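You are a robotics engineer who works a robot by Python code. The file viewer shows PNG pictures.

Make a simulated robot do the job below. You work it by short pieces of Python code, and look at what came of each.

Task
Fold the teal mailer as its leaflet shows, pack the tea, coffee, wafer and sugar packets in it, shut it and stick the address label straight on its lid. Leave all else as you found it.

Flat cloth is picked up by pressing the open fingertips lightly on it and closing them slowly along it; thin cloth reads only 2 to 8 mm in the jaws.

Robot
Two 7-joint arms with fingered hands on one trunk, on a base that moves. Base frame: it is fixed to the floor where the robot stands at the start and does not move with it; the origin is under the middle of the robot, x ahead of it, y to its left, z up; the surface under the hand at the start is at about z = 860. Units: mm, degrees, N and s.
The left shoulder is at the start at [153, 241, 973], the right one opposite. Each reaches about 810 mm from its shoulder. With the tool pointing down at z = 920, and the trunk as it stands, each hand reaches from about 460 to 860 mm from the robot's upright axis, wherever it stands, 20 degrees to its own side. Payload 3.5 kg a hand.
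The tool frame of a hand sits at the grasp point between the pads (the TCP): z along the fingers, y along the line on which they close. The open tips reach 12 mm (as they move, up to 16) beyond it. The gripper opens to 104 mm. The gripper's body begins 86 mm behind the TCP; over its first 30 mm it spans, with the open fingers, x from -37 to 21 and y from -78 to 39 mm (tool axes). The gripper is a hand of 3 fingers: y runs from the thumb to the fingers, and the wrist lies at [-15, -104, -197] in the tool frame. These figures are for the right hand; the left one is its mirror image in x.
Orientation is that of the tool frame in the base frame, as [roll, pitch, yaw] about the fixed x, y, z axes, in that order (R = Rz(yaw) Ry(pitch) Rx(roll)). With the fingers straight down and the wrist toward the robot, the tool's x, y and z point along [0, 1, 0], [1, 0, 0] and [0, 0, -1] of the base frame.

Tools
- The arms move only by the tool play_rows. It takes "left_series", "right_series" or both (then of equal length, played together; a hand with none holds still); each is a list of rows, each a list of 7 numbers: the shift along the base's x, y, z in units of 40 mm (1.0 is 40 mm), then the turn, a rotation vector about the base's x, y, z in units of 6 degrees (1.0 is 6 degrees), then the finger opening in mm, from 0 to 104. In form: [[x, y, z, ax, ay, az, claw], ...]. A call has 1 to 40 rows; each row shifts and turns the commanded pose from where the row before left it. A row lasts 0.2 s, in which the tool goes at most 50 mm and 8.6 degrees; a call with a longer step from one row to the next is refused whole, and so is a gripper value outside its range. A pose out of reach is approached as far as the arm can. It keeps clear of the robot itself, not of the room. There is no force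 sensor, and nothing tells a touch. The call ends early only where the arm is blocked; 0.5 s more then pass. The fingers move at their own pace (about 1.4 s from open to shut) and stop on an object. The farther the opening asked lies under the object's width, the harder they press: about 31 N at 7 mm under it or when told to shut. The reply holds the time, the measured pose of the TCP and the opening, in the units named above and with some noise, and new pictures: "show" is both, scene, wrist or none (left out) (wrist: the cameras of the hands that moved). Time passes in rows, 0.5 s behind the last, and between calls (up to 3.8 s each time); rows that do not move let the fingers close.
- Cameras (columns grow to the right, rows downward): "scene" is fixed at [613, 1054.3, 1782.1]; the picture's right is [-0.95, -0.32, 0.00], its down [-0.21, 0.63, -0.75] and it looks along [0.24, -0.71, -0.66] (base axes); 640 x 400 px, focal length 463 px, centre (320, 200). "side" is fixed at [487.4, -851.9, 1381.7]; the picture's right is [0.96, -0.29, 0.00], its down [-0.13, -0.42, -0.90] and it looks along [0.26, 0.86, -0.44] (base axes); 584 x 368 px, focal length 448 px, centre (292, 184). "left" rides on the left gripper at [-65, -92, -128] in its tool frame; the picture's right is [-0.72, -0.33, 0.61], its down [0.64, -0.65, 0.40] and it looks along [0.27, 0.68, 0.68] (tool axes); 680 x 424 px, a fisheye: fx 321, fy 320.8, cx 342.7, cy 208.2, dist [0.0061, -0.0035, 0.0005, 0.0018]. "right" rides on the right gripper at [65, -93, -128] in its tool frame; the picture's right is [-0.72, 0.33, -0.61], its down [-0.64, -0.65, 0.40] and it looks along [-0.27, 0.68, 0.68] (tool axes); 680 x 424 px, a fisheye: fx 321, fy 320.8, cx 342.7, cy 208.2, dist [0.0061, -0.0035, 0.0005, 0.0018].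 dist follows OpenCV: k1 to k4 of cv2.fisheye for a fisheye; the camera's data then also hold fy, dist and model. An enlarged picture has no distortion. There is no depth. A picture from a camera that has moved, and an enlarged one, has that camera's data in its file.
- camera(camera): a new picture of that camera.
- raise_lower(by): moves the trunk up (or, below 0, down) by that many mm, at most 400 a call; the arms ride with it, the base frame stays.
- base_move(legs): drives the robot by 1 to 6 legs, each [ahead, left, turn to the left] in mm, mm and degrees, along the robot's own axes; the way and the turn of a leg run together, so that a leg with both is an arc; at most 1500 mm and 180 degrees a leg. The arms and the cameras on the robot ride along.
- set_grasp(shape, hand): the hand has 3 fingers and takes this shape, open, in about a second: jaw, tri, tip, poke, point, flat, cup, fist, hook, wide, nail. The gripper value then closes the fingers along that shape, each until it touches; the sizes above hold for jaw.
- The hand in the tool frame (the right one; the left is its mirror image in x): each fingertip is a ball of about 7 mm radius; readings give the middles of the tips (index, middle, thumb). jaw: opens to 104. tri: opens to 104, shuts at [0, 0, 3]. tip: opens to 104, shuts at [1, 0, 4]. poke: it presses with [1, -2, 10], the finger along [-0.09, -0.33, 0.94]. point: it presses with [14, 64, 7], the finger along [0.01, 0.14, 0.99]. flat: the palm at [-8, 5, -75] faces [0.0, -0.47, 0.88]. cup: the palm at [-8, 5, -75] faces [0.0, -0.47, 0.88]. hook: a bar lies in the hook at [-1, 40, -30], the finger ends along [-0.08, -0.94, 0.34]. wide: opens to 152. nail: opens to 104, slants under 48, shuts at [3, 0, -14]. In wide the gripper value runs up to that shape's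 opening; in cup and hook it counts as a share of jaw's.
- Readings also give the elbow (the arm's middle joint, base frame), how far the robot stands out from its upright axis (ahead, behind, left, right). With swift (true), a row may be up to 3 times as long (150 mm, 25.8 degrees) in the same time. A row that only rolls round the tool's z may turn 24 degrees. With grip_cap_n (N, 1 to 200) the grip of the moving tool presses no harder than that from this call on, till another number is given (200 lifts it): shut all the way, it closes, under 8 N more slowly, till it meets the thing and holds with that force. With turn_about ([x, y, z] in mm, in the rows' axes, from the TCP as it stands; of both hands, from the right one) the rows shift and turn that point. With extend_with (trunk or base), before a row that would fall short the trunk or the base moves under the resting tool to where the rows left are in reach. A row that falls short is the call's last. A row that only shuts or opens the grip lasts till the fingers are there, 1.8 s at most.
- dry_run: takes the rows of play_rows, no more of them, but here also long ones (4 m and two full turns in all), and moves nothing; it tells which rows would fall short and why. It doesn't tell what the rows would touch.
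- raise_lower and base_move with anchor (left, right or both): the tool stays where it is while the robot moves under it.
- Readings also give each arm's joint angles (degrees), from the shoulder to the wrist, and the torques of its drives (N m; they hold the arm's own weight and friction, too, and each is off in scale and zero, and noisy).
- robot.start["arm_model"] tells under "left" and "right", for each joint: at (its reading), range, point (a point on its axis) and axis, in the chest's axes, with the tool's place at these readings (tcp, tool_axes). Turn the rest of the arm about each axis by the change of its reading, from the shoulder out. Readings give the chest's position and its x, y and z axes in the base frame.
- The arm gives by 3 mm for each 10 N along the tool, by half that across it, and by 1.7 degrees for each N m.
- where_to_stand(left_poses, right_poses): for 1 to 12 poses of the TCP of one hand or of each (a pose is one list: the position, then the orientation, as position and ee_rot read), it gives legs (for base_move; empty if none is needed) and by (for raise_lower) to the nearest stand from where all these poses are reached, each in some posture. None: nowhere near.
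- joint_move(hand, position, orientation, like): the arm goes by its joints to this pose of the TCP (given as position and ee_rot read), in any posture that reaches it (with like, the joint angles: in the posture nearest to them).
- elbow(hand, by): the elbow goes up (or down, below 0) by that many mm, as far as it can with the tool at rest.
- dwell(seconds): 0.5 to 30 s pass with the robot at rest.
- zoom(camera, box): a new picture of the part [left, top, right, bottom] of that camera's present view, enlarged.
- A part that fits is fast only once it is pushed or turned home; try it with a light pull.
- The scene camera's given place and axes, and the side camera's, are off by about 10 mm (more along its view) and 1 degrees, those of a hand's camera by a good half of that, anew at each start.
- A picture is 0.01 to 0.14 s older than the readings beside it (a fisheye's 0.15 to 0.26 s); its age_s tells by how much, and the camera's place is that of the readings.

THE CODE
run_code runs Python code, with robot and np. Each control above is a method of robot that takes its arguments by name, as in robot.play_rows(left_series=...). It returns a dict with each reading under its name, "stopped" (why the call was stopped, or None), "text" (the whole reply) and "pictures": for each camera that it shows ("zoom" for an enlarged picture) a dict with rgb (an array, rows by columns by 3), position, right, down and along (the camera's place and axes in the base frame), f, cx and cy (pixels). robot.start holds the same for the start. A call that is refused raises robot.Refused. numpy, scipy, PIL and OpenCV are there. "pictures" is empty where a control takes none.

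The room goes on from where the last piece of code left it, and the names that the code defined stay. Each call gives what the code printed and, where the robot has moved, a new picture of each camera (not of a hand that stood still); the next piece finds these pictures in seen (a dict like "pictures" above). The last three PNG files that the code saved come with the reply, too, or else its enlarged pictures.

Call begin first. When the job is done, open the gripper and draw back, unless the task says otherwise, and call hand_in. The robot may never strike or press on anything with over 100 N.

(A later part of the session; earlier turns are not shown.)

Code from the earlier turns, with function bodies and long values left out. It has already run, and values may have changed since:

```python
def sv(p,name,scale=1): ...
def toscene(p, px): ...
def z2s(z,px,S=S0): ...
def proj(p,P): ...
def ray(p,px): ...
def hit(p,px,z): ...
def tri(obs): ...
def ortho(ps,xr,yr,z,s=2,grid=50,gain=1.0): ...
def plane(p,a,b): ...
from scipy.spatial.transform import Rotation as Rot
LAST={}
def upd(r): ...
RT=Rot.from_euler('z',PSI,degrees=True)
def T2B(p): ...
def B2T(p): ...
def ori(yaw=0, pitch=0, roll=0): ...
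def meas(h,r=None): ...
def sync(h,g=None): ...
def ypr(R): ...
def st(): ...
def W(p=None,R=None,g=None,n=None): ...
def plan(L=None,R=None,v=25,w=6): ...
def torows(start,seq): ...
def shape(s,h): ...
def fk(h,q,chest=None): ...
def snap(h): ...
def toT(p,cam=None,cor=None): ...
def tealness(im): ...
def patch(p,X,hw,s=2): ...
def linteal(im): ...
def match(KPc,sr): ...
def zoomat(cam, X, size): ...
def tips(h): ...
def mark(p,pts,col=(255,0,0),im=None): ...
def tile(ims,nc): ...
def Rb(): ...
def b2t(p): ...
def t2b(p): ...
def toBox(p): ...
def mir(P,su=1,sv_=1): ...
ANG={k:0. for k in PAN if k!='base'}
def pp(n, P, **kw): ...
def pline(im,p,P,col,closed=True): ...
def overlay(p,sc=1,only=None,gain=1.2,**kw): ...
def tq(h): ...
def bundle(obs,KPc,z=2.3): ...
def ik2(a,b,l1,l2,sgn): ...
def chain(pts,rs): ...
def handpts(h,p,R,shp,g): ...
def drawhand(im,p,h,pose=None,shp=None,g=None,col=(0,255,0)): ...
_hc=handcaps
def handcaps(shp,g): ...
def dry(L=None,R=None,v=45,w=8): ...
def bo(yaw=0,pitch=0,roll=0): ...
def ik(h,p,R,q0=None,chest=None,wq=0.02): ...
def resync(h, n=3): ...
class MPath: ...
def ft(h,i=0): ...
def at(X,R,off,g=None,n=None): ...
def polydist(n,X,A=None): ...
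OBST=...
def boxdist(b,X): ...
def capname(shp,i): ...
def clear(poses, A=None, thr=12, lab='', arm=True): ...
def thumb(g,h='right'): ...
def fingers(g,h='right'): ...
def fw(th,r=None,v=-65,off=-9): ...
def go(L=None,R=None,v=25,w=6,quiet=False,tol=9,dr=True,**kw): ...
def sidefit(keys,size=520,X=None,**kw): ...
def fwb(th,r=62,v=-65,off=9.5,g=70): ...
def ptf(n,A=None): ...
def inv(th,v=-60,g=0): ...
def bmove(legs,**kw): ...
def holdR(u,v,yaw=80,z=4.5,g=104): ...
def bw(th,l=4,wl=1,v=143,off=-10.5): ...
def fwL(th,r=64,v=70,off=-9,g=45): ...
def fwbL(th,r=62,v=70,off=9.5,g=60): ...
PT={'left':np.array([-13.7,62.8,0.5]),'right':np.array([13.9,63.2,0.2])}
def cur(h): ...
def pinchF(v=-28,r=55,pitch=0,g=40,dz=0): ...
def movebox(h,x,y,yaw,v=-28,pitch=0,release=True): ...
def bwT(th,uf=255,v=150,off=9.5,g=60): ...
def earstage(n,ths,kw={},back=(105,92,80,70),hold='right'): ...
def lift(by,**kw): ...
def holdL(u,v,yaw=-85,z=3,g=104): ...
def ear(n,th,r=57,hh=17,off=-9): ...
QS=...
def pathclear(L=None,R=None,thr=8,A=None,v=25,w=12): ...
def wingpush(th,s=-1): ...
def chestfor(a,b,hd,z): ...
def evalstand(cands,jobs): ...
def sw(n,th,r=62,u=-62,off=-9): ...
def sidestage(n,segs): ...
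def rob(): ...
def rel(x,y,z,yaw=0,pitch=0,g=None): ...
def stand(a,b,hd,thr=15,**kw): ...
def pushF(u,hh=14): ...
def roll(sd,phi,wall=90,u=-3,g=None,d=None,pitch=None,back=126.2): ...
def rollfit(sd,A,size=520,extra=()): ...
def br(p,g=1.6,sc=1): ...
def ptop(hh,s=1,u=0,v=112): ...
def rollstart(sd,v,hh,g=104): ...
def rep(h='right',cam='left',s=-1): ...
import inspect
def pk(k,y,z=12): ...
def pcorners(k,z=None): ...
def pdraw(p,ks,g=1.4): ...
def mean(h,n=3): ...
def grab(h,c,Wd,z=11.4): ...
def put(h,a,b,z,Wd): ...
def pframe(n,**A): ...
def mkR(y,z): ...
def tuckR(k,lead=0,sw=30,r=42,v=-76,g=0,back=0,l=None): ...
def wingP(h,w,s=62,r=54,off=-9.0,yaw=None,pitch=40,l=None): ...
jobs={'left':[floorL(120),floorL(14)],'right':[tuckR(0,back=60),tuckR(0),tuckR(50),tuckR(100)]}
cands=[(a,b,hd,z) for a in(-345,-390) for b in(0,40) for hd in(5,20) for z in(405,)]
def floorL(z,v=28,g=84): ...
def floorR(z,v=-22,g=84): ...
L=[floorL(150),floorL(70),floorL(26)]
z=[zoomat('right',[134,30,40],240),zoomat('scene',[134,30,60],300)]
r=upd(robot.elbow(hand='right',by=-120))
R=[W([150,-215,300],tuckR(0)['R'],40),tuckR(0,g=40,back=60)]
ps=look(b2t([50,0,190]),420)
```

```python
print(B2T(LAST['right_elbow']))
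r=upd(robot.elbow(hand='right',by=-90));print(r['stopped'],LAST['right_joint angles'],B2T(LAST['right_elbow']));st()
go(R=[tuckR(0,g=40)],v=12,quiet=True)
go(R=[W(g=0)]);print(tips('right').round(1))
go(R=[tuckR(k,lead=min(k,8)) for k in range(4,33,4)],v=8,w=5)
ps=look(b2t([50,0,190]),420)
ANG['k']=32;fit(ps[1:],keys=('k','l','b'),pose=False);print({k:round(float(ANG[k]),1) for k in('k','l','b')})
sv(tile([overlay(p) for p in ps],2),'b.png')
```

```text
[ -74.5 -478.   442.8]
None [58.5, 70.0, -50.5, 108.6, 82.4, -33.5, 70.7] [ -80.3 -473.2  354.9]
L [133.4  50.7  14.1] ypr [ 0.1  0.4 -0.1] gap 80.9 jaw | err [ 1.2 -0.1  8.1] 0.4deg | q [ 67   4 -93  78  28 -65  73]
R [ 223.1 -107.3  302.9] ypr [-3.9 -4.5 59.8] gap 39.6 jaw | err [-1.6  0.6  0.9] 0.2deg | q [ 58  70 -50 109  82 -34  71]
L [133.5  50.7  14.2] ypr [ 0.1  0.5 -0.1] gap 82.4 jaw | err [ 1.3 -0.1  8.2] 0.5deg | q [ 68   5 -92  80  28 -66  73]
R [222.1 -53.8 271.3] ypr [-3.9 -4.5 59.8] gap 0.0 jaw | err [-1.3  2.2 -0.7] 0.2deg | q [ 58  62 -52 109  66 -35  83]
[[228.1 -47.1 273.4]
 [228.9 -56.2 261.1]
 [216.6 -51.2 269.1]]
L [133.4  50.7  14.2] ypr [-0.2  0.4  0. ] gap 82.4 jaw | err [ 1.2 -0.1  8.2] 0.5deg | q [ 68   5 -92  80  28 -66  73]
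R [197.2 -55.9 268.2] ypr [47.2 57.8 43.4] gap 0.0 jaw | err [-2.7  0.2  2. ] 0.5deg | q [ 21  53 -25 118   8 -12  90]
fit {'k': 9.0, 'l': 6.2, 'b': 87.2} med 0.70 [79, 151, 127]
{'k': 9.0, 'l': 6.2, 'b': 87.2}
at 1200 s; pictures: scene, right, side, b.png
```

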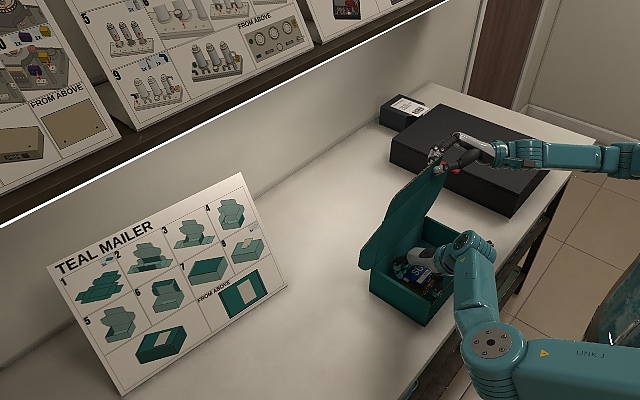

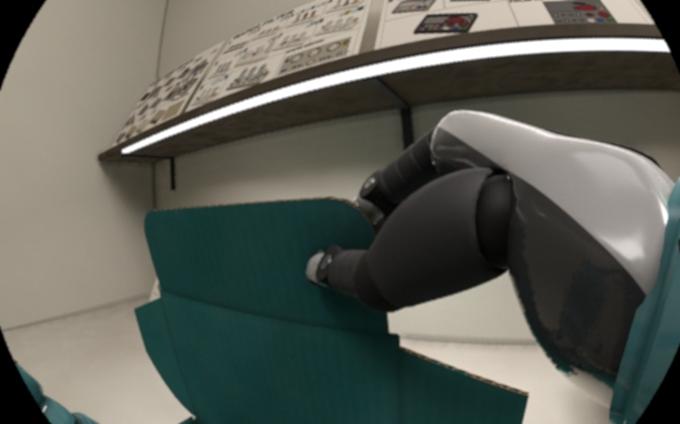

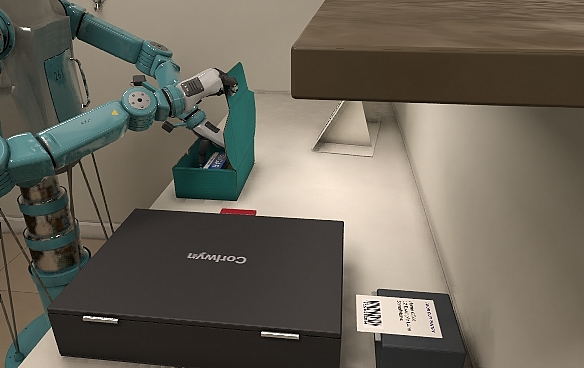

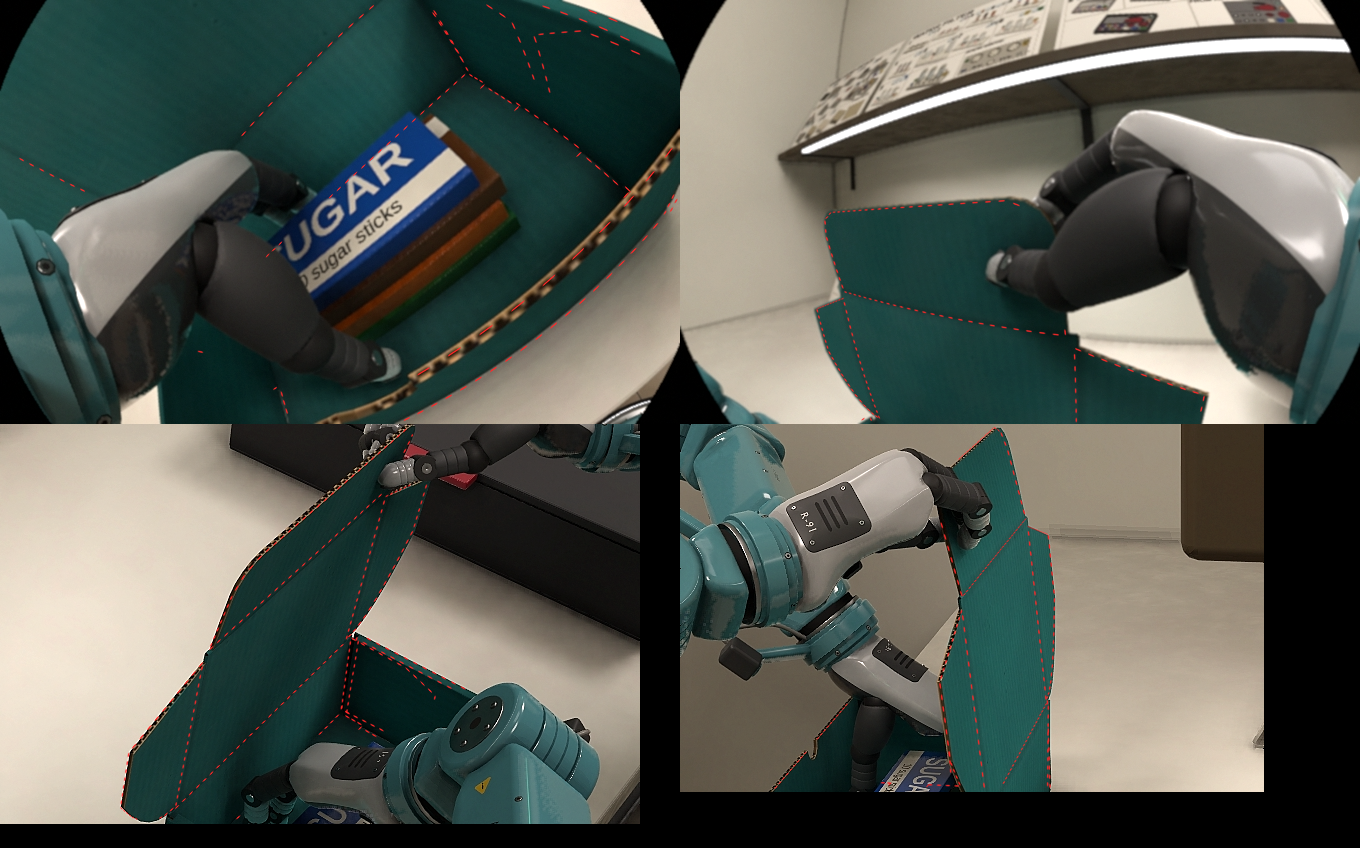

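```python
def inpanel(n,X,**A):
    O=pp(n,[0,0,0],**A);U,V,N=pframe(n,**A);return (np.atleast_2d(X)-O)@np.c_[U,V,N]
print(inpanel('k',tips('right')).round(1),LAST['right_fingertips'])
z=[zoomat('side',meas('right')[0],170),zoomat('scene',meas('right')[0],170),zoomat('right',meas('right')[0],130)]
sv(tile([br(x,1.6) for x in z],3),'a.png')
```

```text
[[350.6 -73.   -6.2]
 [336.7 -81.7  -7.1]
 [344.6 -75.3   4.8]] [[5.5, 8.7, 3.7], [-10.1, 3.7, 2.5], [3.7, -3.7, 2.0]]
at 1200 s; pictures: none, as the robot has not moved
```

View a.png

```text
The path a.png is not an absolute path, it should start with `/`. Maybe you meant /a.png?
```

```python
print([x['rgb'].shape for x in z])
sv(tile([br(x,1.6) for x in z],3),'c.png')
```

```text
[(368, 584, 3), (400, 640, 3), (680, 680, 3)]
at 1200 s; pictures: none, as the robot has not moved
```

```python
sv(tile([br(x,1.6) for x in z],2),'c.png')
```

```text
at 1200 s; pictures: c.png
```

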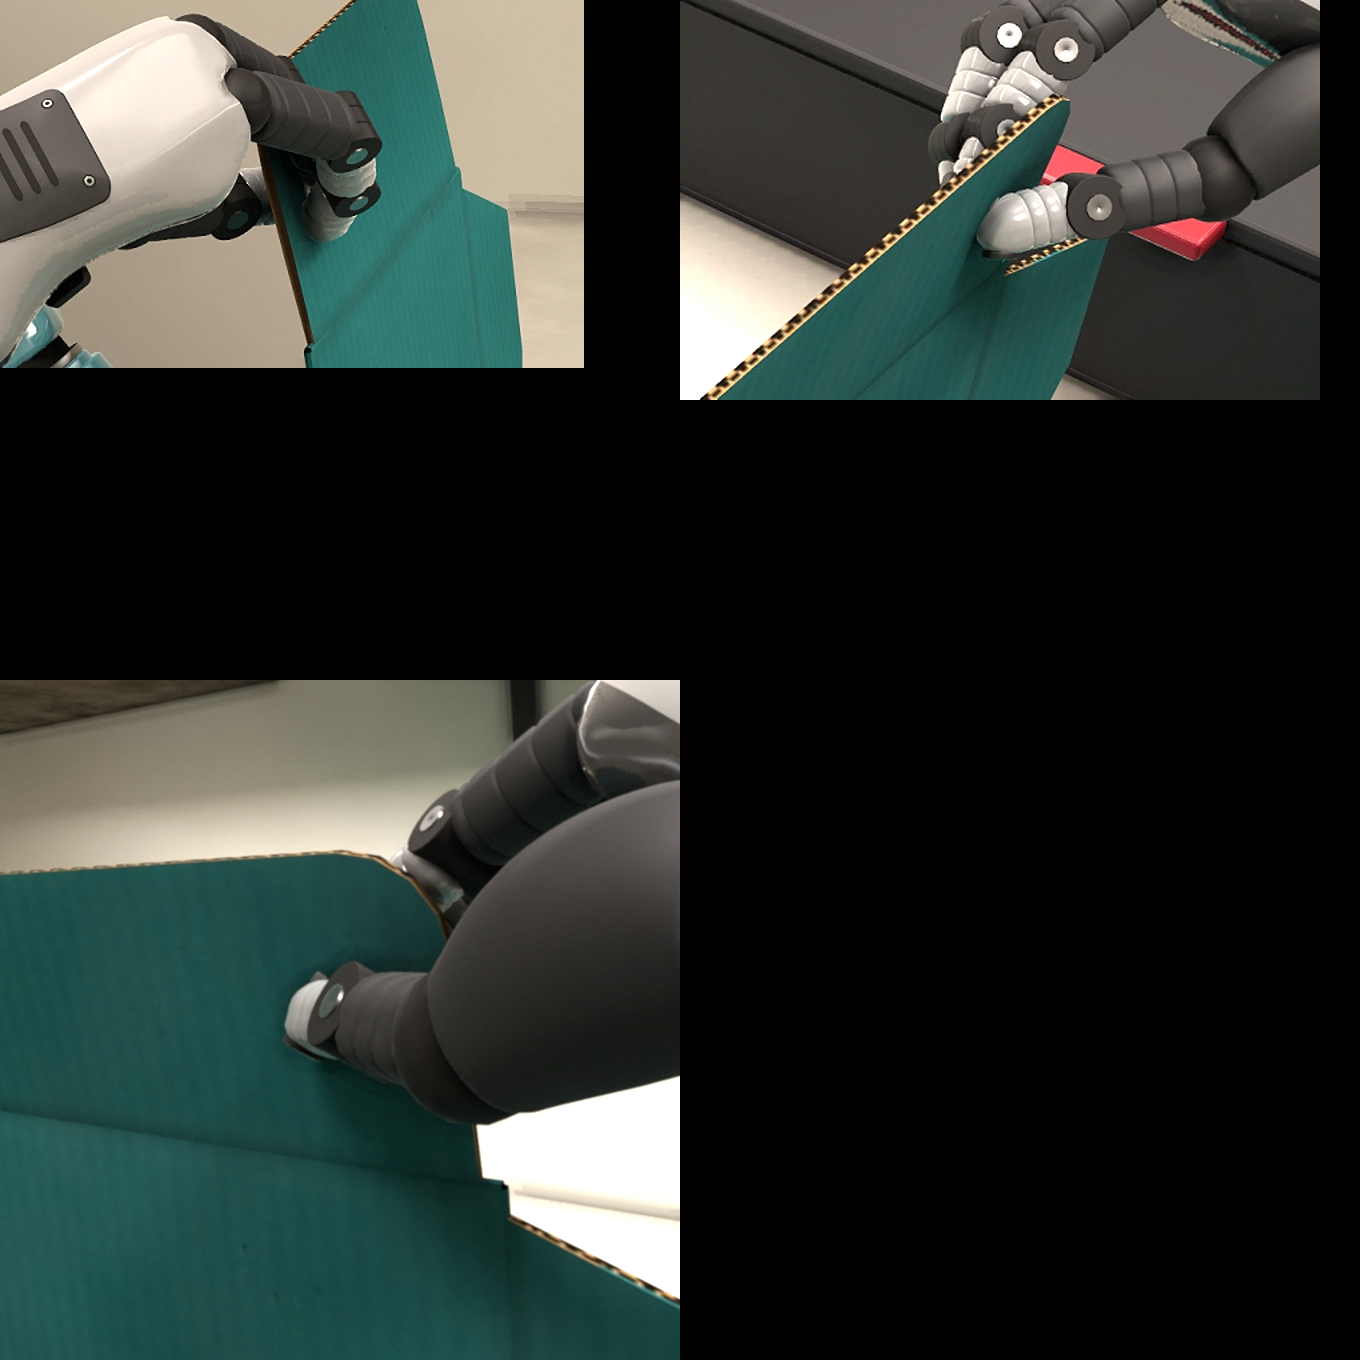

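```python
def chk(keys=('k','l'),X=None,size=420,cams=(1,2,3),pose=False,name='b.png',show=True):
    ps=look(b2t([50,0,190]) if X is None else X,size)
    fit([ps[i] for i in cams],keys=keys,pose=pose)
    if show: sv(tile([overlay(p) for p in ps],2),name)
    return ps
go(R=[tuckR(k,lead=8,l=2) for k in (34,38,42,46)],v=3,w=3)
ANG['k']=30;ANG['l']=4;ps=chk(('k','l','b'))
print(inpanel('k',tips('right')).round(1),LAST['right_fingertips'])
```

```text
L [133.1  50.8  14.3] ypr [-0.2  0.4  0.1] gap 82.2 jaw | err [ 0.8 -0.   8.3] 0.6deg | q [ 68   5 -92  80  28 -66  73]
R [181.7 -56.4 262.1] ypr [54.7 69.9 31. ] gap 0.0 jaw | err [-4.5 -0.3  3.2] 0.2deg | q [ 11  43 -17 116  -4   1  81]
fit {'k': 21.1, 'l': 8.0, 'b': 87.2} med 0.75 [73, 144, 127]
[[349.5 -71.9  -5.4]
 [335.5 -82.1  -5.1]
 [344.2 -75.5   6.6]] [[5.7, 10.3, 5.3], [-10.1, 3.7, 2.5], [4.5, -2.8, 1.8]]
at 1203 s; pictures: scene, right, side, b.png
```

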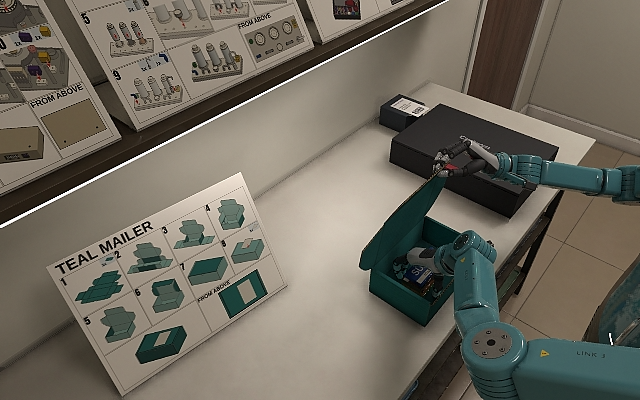

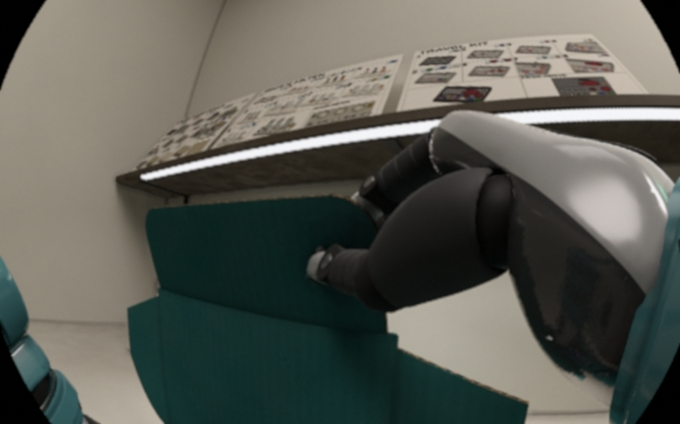

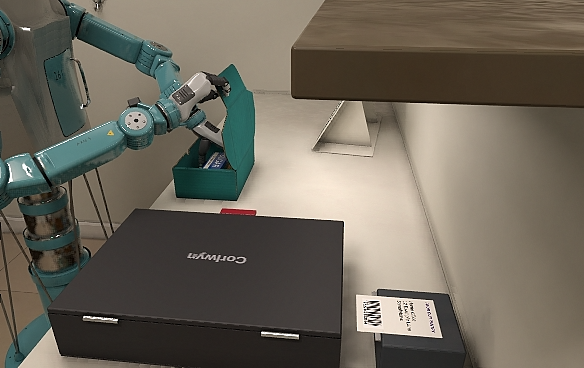

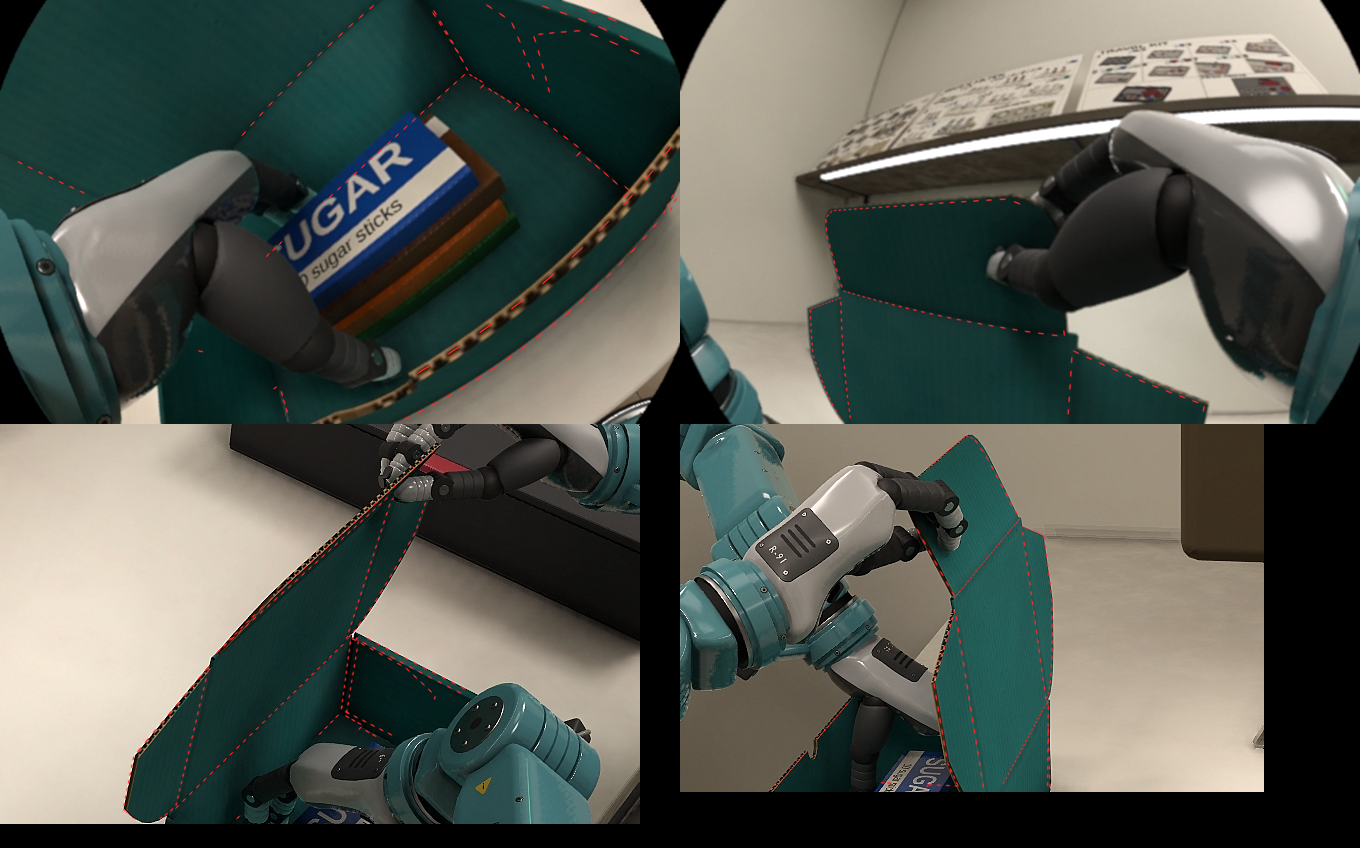

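```python
R=[tuckR(k,lead=np.interp(k,[46,75],[8,0]),l=2) for k in (50,55,60,65,70,75)]
go(R=R,v=3,w=3)
ANG['k']=62;ANG['l']=4;ps=chk(('k','l','b'))
print(inpanel('k',tips('right')).round(1),LAST['right_fingertips'])
```

```text
L [133.   50.8  14.3] ypr [-0.2  0.4  0. ] gap 82.2 jaw | err [0.7 0.  8.3] 0.5deg | q [ 68   5 -92  80  28 -66  73]
R [171.7 -55.5 241.1] ypr [59.6 82.7 13.2] gap 0.0 jaw | err [-3.7  0.6  1. ] 0.7deg | q [  7  28  -9 104 -16  28  68]
fit {'k': 65.0, 'l': 5.7, 'b': 86.5} med 0.60 [97, 155, 147]
[[348.7 -71.5  -4.7]
 [332.9 -79.7  -5.3]
 [342.2 -77.2   7.1]] [[6.7, 8.3, 4.2], [-11.1, 6.9, 4.9], [-0.5, -4.2, 1.6]]
at 1205 s; pictures: scene, right, side, b.png
```

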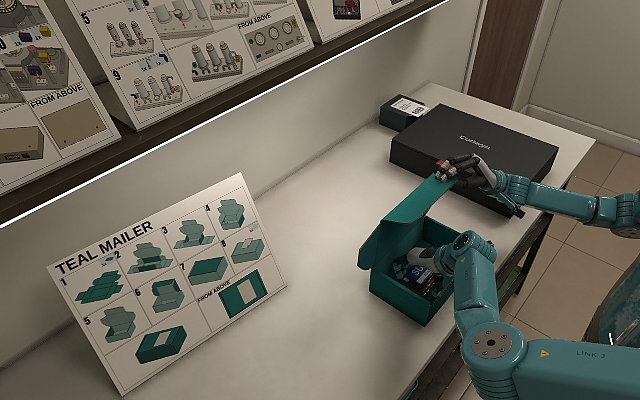

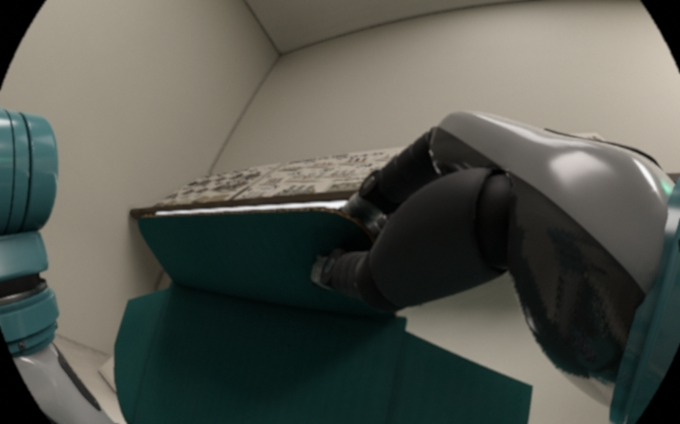

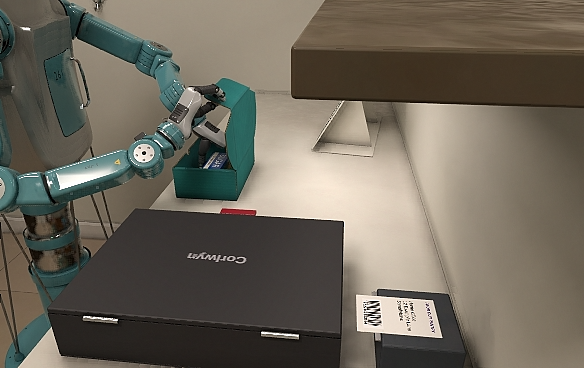

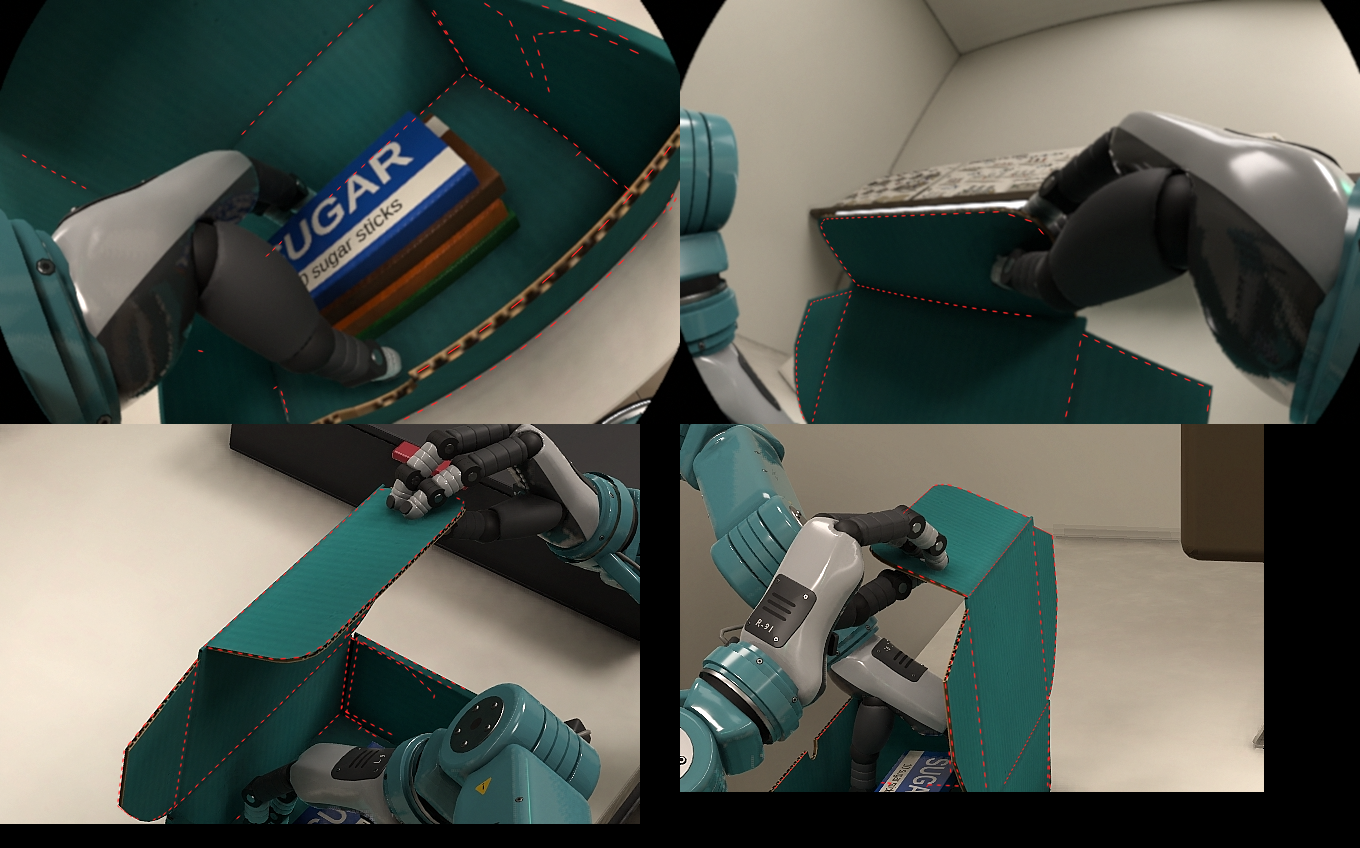

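```python
R=[tuckR(k,lead=np.interp(k,[75,106],[0,-16]),l=2,r=41) for k in (80,85,90,95,100,106)]
for w,k in zip(R,(80,85,90,95,100,106)):
    clear({'right':(w['p'],w['R'],'jaw',3),'left':cur('left')},dict(k=k,l=2),thr=3,lab=str(k))
w=R[-1];QS.clear();clear({'right':(w['p'],w['R'],'jaw',3)},dict(k=106,l=2),thr=40)
go(R=R,v=3,w=3)
ANG['k']=98;ANG['l']=4;ps=chk(('k','l','b'))
print(inpanel('k',tips('right')).round(1),LAST['right_fingertips'])
```

```text
80 R-k:I3=-1,M3=-2,T2=3,T3=-1 | L-base:I3=1,M3=1,T3=2
85 R-k:I3=-1,M3=-2,T2=2,T3=-1 | L-base:I3=1,M3=1,T3=2
90 R-k:I3=-1,M3=-3,T2=2,T3=-2 | L-base:I3=1,M3=1,T3=2
95 R-k:I3=-1,M3=-3,T2=1,T3=-2 | L-base:I3=1,M3=1,T3=2
100 R-k:I3=-1,M3=-4,T2=1,T3=-2 | L-base:I3=1,M3=1,T3=2
106 R-k:I3=-0,M2=3,M3=-4,T2=-0,T3=-2 | L-base:I3=1,M3=1,T3=2
 R-l:I2=38,I3=35,M1=37,M2=22,M3=21,T2=39,T3=31 | R-k:I1=23,I2=7,I3=-0,M1=19,M2=3,M3=-4,T1=17,T2=-0,T3=-2 | R-wr:M1=40,M2=29,M3=30,T2=40 | R-case:fore=29
L [133.   50.8  14.3] ypr [-0.2  0.5  0. ] gap 82.2 jaw | err [0.7 0.  8.3] 0.6deg | q [ 68   5 -92  80  28 -66  73]
R [175.7 -53.8 219.3] ypr [60.3 90.   0.8] gap 0.0 jaw | err [-3.1  2.3  1.4] 0.7deg | q [ 11  22  -8  89 -18  49  56]
fit {'k': 103.5, 'l': 3.6, 'b': 86.4} med 0.59 [78, 154, 128]
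[[348.2 -70.6  -7.1]
 [333.6 -77.3  -7.6]
 [342.5 -74.5   4.2]] [[7.3, 5.1, 2.9], [-8.2, 9.3, 4.1], [-1.9, -4.4, 3.6]]
at 1208 s; pictures: scene, right, side, b.png
```

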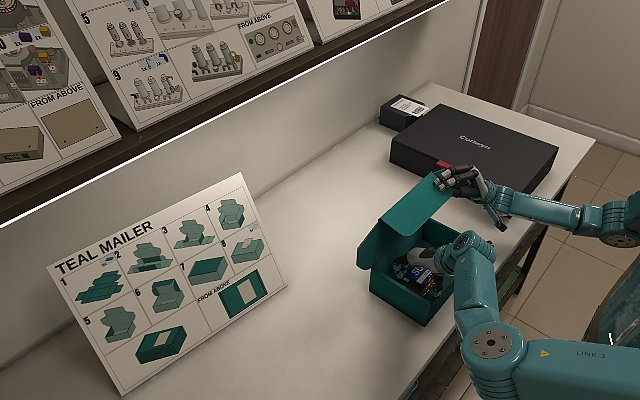

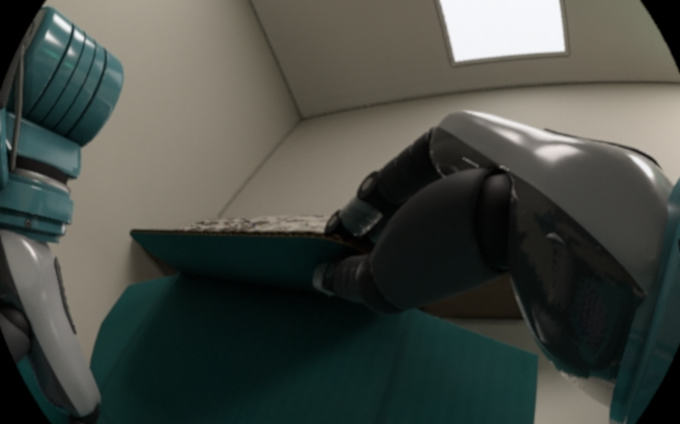

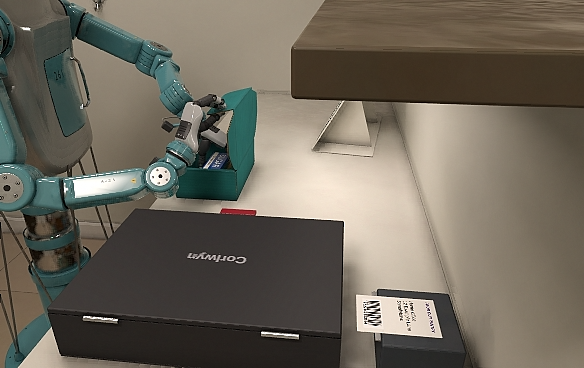

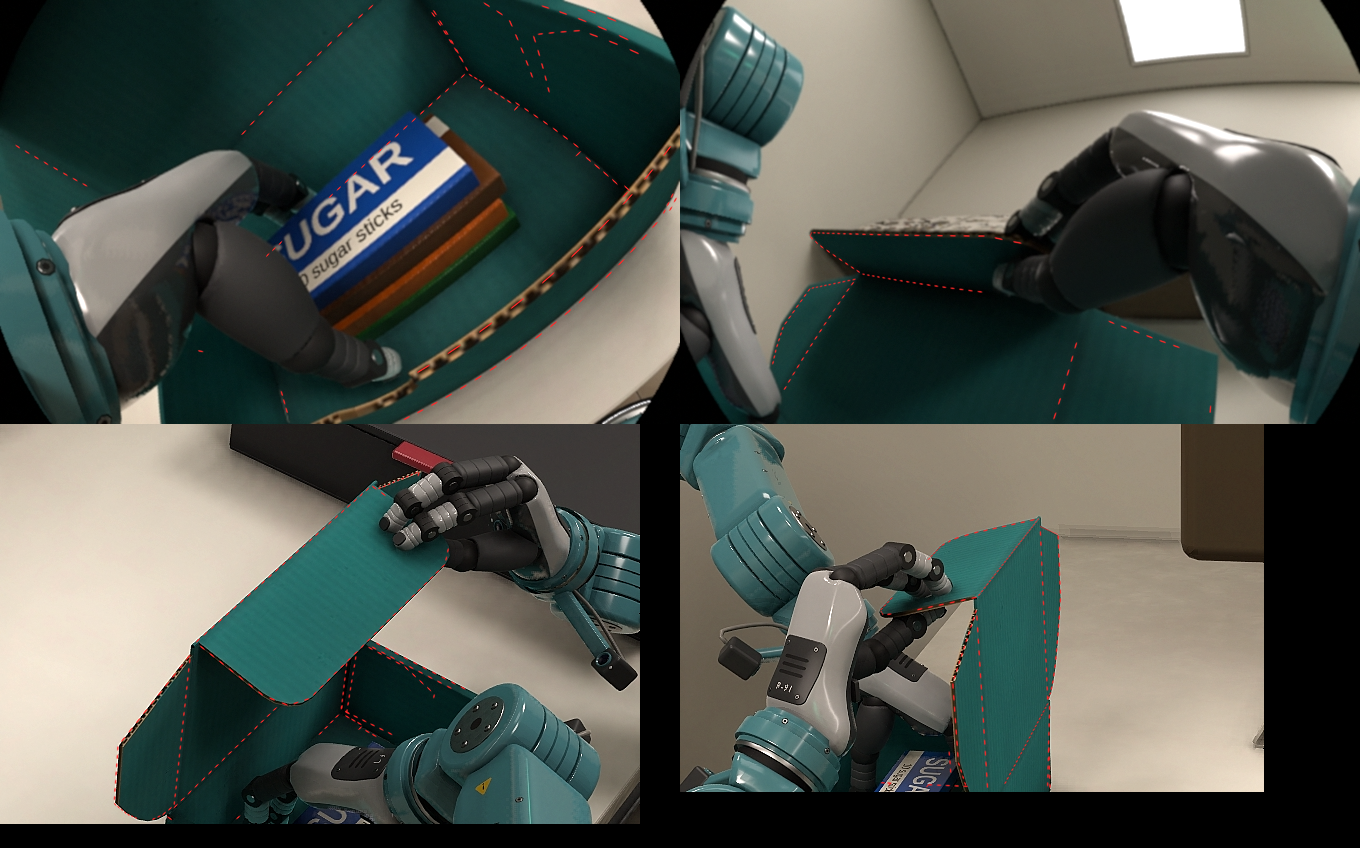

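```python
go(R=[tuckR(k,lead=np.interp(k,[78,106],[-3,-16]),l=1,r=41) for k in (100,93,86,79)],v=4,w=3,quiet=True)
go(R=[W(g=42)],quiet=True)
go(R=[tuckR(76,lead=-4,l=1,r=41,g=42,back=70)],v=12,quiet=True)
R=[W([110,-210,260],ori(45,35),60)]
ANG['k']=72;pathclear(None,R,thr=15);go(R=R,v=20,w=7)
ANG['l']=1;ps=chk(('k','l','b'))
```

```text
3 R IK e=0 q=[-66, 75, 56, 133, -55, 3, 135]
4 R IK e=0 q=[-30, 61, 40, 136, -98, 36, 172]
L [133.4  50.6  14.1] ypr [-0.2  0.5  0.1] gap 82.7 jaw | err [ 1.1 -0.2  8.1] 0.6deg | q [ 68   5 -92  80  28 -66  73]
R [ 109.6 -208.7  260.3] ypr [44.7 35.   0.1] gap 59.0 jaw | err [-0.4  1.3  0.3] 0.3deg | q [  -1   34   34  136 -105   70  164]
fit {'k': 68.2, 'l': 0.8, 'b': 86.8} med 0.75 [271, 181, 165]
at 1218 s; pictures: scene, right, side, b.png
```

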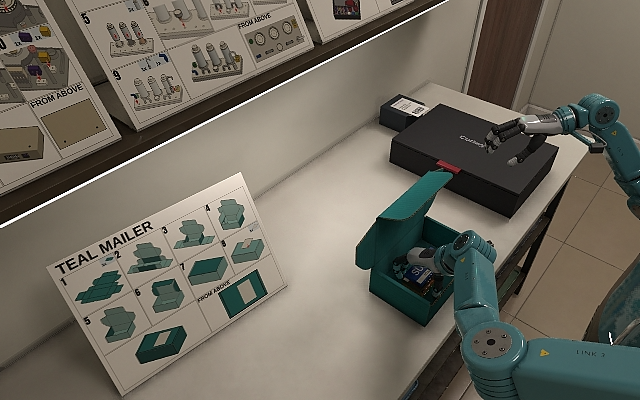

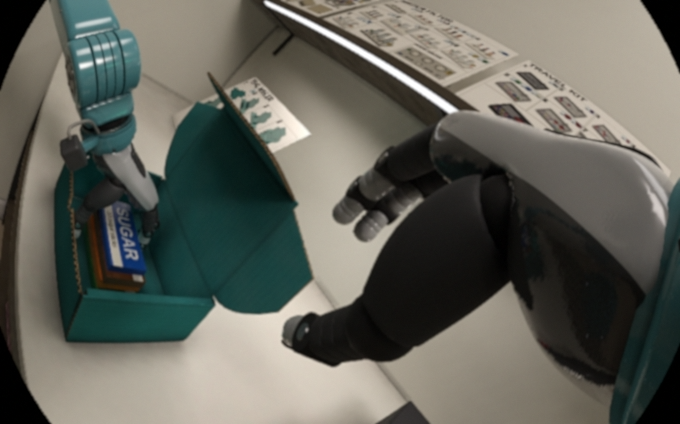

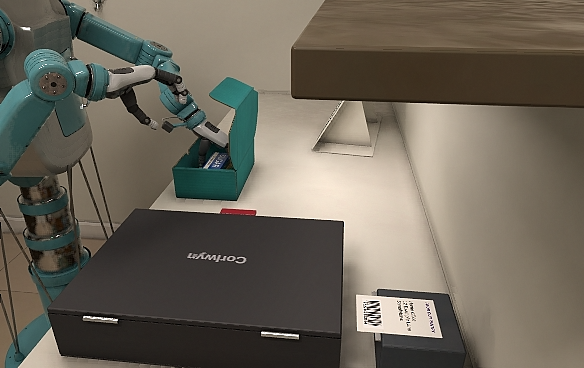

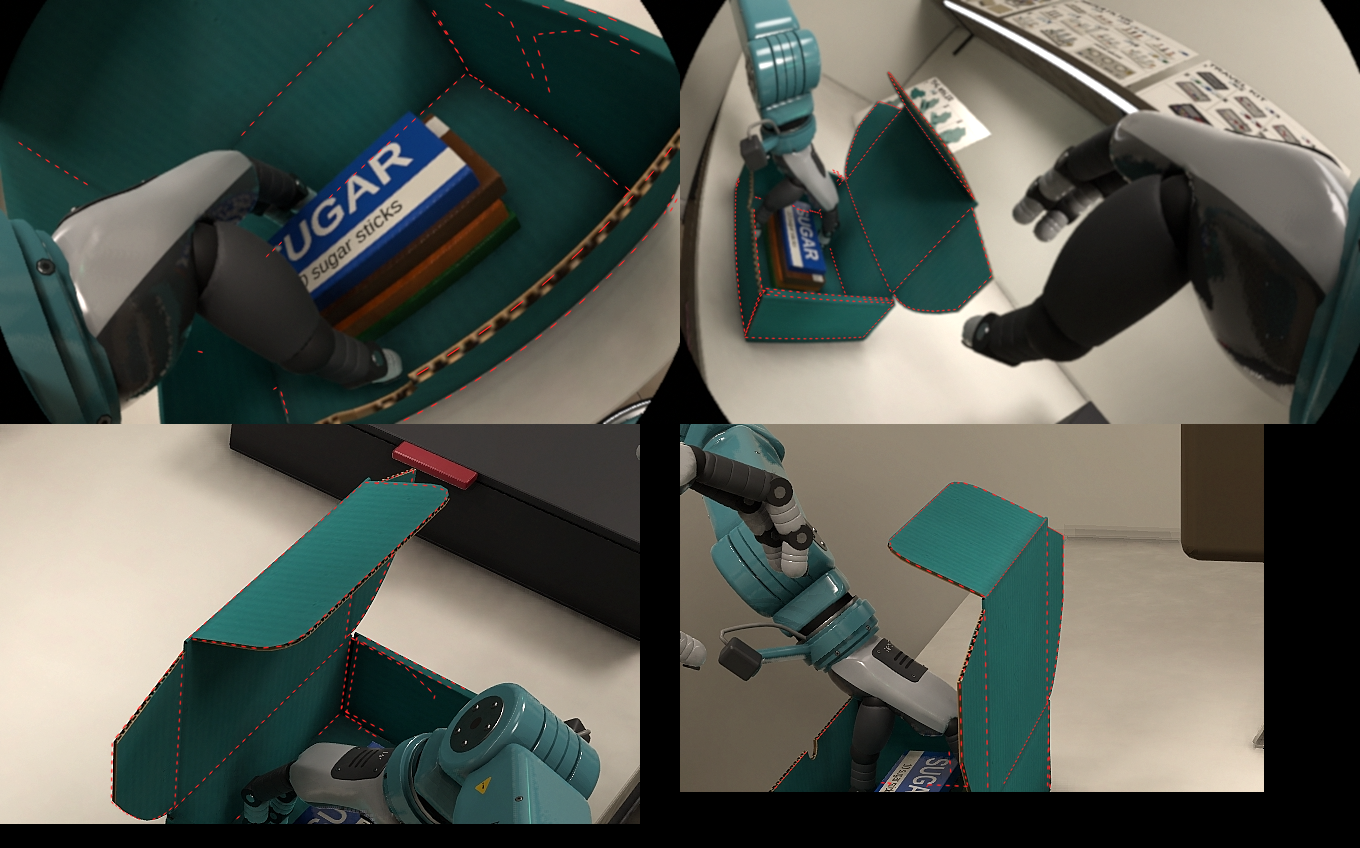

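```python
for q in([25,45,0,115,60,-25,-30],[15,45,15,115,70,-30,-30],[30,50,10,110,60,-30,-25],[20,40,10,120,70,-40,-25]):
    p,Rm,J,_=fk('right',np.array(q,float));R_=Rot.from_matrix(Rm);print(q,p.round(),ypr(R_),J[[3,5]].round().tolist())
w=wingP('right',0);
for y in(95,85,75):
  for pt in(25,40,55):
    w=wingP('right',0,yaw=y,pitch=pt,off=-22);q,e=ik('right',w['p'],w['R'],np.array([60,30,-45,60,70,-60,-20.]),wq=.03);print(y,pt,q.round(),round(e,1))
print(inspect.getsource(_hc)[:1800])
sv(np.zeros((8,8,3),np.uint8),'a.png')
```

```text
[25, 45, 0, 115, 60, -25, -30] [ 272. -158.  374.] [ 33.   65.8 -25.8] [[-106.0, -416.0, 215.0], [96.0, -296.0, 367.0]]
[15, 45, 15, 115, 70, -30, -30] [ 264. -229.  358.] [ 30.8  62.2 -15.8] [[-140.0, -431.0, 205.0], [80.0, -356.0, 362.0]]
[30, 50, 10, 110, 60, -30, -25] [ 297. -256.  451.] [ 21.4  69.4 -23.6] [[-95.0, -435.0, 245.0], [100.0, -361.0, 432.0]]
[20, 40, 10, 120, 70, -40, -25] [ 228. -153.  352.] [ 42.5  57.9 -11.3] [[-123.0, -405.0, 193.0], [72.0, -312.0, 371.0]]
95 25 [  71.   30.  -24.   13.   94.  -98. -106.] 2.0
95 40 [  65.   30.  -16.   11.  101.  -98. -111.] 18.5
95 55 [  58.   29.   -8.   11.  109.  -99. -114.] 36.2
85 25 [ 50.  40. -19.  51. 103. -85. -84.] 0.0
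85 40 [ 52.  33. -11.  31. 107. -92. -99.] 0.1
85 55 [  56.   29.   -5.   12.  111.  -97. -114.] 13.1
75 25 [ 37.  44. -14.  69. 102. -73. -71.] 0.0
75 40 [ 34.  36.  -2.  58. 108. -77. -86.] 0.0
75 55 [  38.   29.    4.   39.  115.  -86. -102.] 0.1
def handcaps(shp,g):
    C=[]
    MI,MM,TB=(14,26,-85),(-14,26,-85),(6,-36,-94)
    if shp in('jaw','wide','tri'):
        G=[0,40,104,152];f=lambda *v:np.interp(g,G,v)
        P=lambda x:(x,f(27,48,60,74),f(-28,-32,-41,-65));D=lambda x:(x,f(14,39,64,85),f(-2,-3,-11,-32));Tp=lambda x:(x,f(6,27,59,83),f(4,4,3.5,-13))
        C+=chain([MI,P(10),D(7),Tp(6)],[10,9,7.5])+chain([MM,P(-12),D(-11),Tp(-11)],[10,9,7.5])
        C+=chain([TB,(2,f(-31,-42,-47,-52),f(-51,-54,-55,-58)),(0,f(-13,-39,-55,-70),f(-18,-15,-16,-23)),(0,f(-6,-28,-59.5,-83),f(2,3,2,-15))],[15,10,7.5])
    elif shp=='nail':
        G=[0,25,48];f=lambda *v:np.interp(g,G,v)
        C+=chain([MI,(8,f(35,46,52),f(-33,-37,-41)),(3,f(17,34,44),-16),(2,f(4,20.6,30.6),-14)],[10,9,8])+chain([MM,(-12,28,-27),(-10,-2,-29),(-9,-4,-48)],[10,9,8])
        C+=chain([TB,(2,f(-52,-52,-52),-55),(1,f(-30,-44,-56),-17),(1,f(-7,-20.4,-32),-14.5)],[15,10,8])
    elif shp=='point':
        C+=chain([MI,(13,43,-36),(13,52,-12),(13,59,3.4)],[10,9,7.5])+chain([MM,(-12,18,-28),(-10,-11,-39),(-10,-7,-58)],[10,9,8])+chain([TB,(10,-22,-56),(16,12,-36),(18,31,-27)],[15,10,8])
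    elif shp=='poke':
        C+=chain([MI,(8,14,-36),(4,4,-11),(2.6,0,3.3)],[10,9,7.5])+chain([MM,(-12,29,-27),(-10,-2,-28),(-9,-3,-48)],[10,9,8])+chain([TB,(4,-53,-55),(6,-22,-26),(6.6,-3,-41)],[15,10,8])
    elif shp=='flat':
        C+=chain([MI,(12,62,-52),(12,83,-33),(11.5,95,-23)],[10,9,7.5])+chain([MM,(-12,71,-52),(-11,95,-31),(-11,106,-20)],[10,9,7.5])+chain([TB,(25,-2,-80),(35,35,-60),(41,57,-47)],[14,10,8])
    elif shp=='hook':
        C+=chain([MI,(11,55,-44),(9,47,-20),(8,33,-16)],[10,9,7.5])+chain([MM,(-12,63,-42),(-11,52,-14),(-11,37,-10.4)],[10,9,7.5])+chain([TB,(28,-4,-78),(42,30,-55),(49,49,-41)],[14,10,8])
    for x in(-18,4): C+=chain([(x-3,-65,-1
at 1218 s; pictures: a.png
```

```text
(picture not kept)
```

```python
q=np.array([35,55,-10,95,60,-15,-35.]);p,Rm,J,_=fk('right',q);R_=Rot.from_matrix(Rm);print(p,ypr(R_),J[[3,5]].round().tolist())
for q in([35,65,0,95,70,-20,-30],[30,60,5,100,75,-20,-30],[30,55,10,95,80,-25,-30]):
    p,Rm,J,_=fk('right',np.array(q,float));R_=Rot.from_matrix(Rm);print(q,p,ypr(R_),J[[3,5]].round().tolist())
q=np.array([30,55,10,95,80,-25,-30.]);p,Rm,J,_=fk('right',q);R_=Rot.from_matrix(Rm)
R=[W([150,-300,300],ori(35,45)),W(p,R_)]
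pathclear(None,R,thr=30);dry(None,R)
sv(np.zeros((8,8,3),np.uint8),'a.png')
```

```text
[ 363.6 -262.2  367.9] [ 19.3  64.5 -34. ] [[-85.0, -443.0, 266.0], [159.0, -353.0, 369.0]]
[35, 65, 0, 95, 70, -20, -30] [ 343.6 -341.7  458.2] [ 14.5  66.8 -27.4] [[-102.0, -477.0, 309.0], [134.0, -419.0, 449.0]]
[30, 60, 5, 100, 75, -20, -30] [ 324.  -300.8  448.2] [ 20.7  68.6 -20.1] [[-104.0, -467.0, 283.0], [125.0, -401.0, 430.0]]
[30, 55, 10, 95, 80, -25, -30] [ 334.7 -324.7  429.9] [21.6 66.4 -8.8] [[-99.0, -453.0, 264.0], [134.0, -423.0, 416.0]]
every row is in reach
right fingertips at the last pose, as now bent (base frame): [[675.0, -122.0, 1321.0], [674.0, -139.0, 1323.0], [643.0, -138.0, 1254.0]]
at 1218 s; pictures: scene, side, a.png
```

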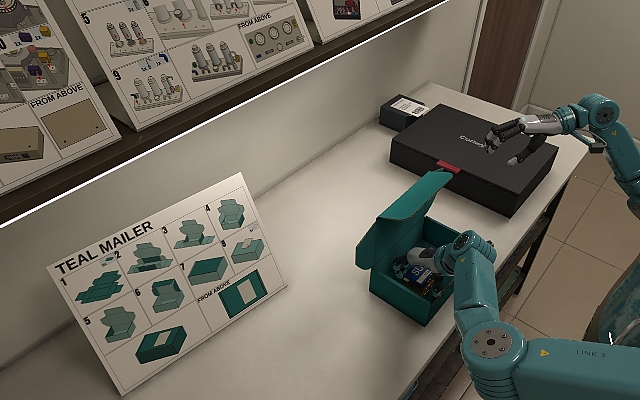

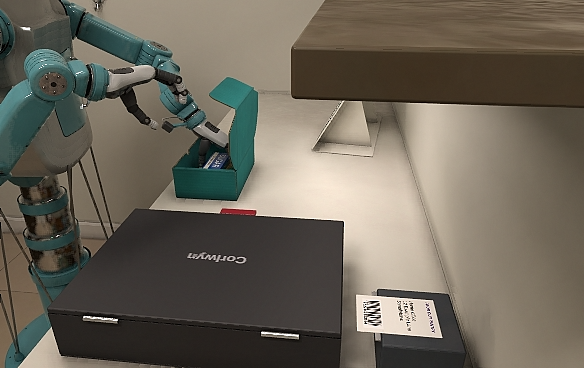

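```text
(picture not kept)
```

```python
def jpath(h,qa,qb,n=12,thr=60):
    P=[]
    for t in np.linspace(0,1,n):
        q=qa+(qb-qa)*t;p,Rm,J,_=fk(h,q);P.append(p)
        clear({h:(p,Rot.from_matrix(Rm),'jaw',60)},thr=thr,arm=False,lab=str(p.round()))
pA,RA=np.array([250.,-440,320]),ori(5,55)
qa=np.array(LAST['right_joint angles'],float)
for s in np.linspace(0,1,8):
    p0,R0=meas('right');qa,e=ik('right',p0+(pA-p0)*s,Rot.from_rotvec((RA*R0.inv()).as_rotvec()*s)*R0,qa)
print(qa.round(),e)
qb,e=ik('right',pA,RA,np.array([qa[0]+10,qa[1]+10,qa[2]-15,qa[3],70,-30,-20]));print(qb.round(),e)
jpath('right',qa,qb)
sv(np.zeros((8,8,3),np.uint8),'a.png')
```

```text
[  11.   32.   46.  110. -123.   49.  158.] 0.0010639124174346422
[  5.  37.  43. 110.  57. -42. -16.] 0.00590600775191909
[ 250. -440.  320.] 
[ 246. -417.  365.] 
[ 236. -410.  409.] 
[ 223. -419.  447.] 
[ 212. -441.  473.] 
[ 208. -471.  483.] 
[ 212. -500.  476.] 
[ 222. -520.  454.] 
[ 236. -525.  421.] 
[ 248. -512.  384.] 
[ 254. -482.  348.] 
[ 250. -440.  320.]
at 1218 s; pictures: a.png
```

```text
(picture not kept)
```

```python
def jmove(h,p,R,like=None):
    kw=dict(like=[float(x) for x in like]) if like is not None else {}
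    r=upd(robot.joint_move(hand=h,position=[float(x) for x in T2B(p)],orientation=[float(x) for x in (RT*R).as_euler('xyz',degrees=True)],**kw));print('jmove',r['stopped']);resync(h,2);st()
go(R=[W([150,-310,290],ori(30,42)),W(pA,RA)],v=25,w=7)
qa=np.array(LAST['right_joint angles'],float)
if qa[5]>0:
    qb,e=ik('right',pA,RA,np.array([qa[0],qa[1],qa[2],qa[3],qa[4]+180,-qa[5],qa[6]-180]));print(qb.round(),e)
    jmove('right',pA,RA,qb)
```

```text
L [133.4  50.7  14.1] ypr [-0.   0.5  0. ] gap 82.7 jaw | err [ 1.1 -0.1  8.1] 0.5deg | q [ 68   5 -92  80  28 -67  73]
R [ 250.  -435.4  318.3] ypr [ 5.2 55.1  0.1] gap 59.0 jaw | err [ 0.   4.6 -1.7] 0.2deg | q [  11   32   46  111 -123   49  158]
[ 12.  32.  46. 110.  57. -49. -22.] 0.00015205445594125685
jmove None
L [133.4  50.7  14.1] ypr [0.1 0.5 0. ] gap 82.7 jaw | err [ 1.1 -0.1  8.1] 0.5deg | q [ 68   5 -92  80  28 -66  73]
R [ 250.  -439.6  320.3] ypr [ 4.9 55.2  0.1] gap 58.8 jaw | err [0. 0. 0.] 0.0deg | q [-22  57  43 110  44 -19  20]
at 1226 s; pictures: scene, right, side
```

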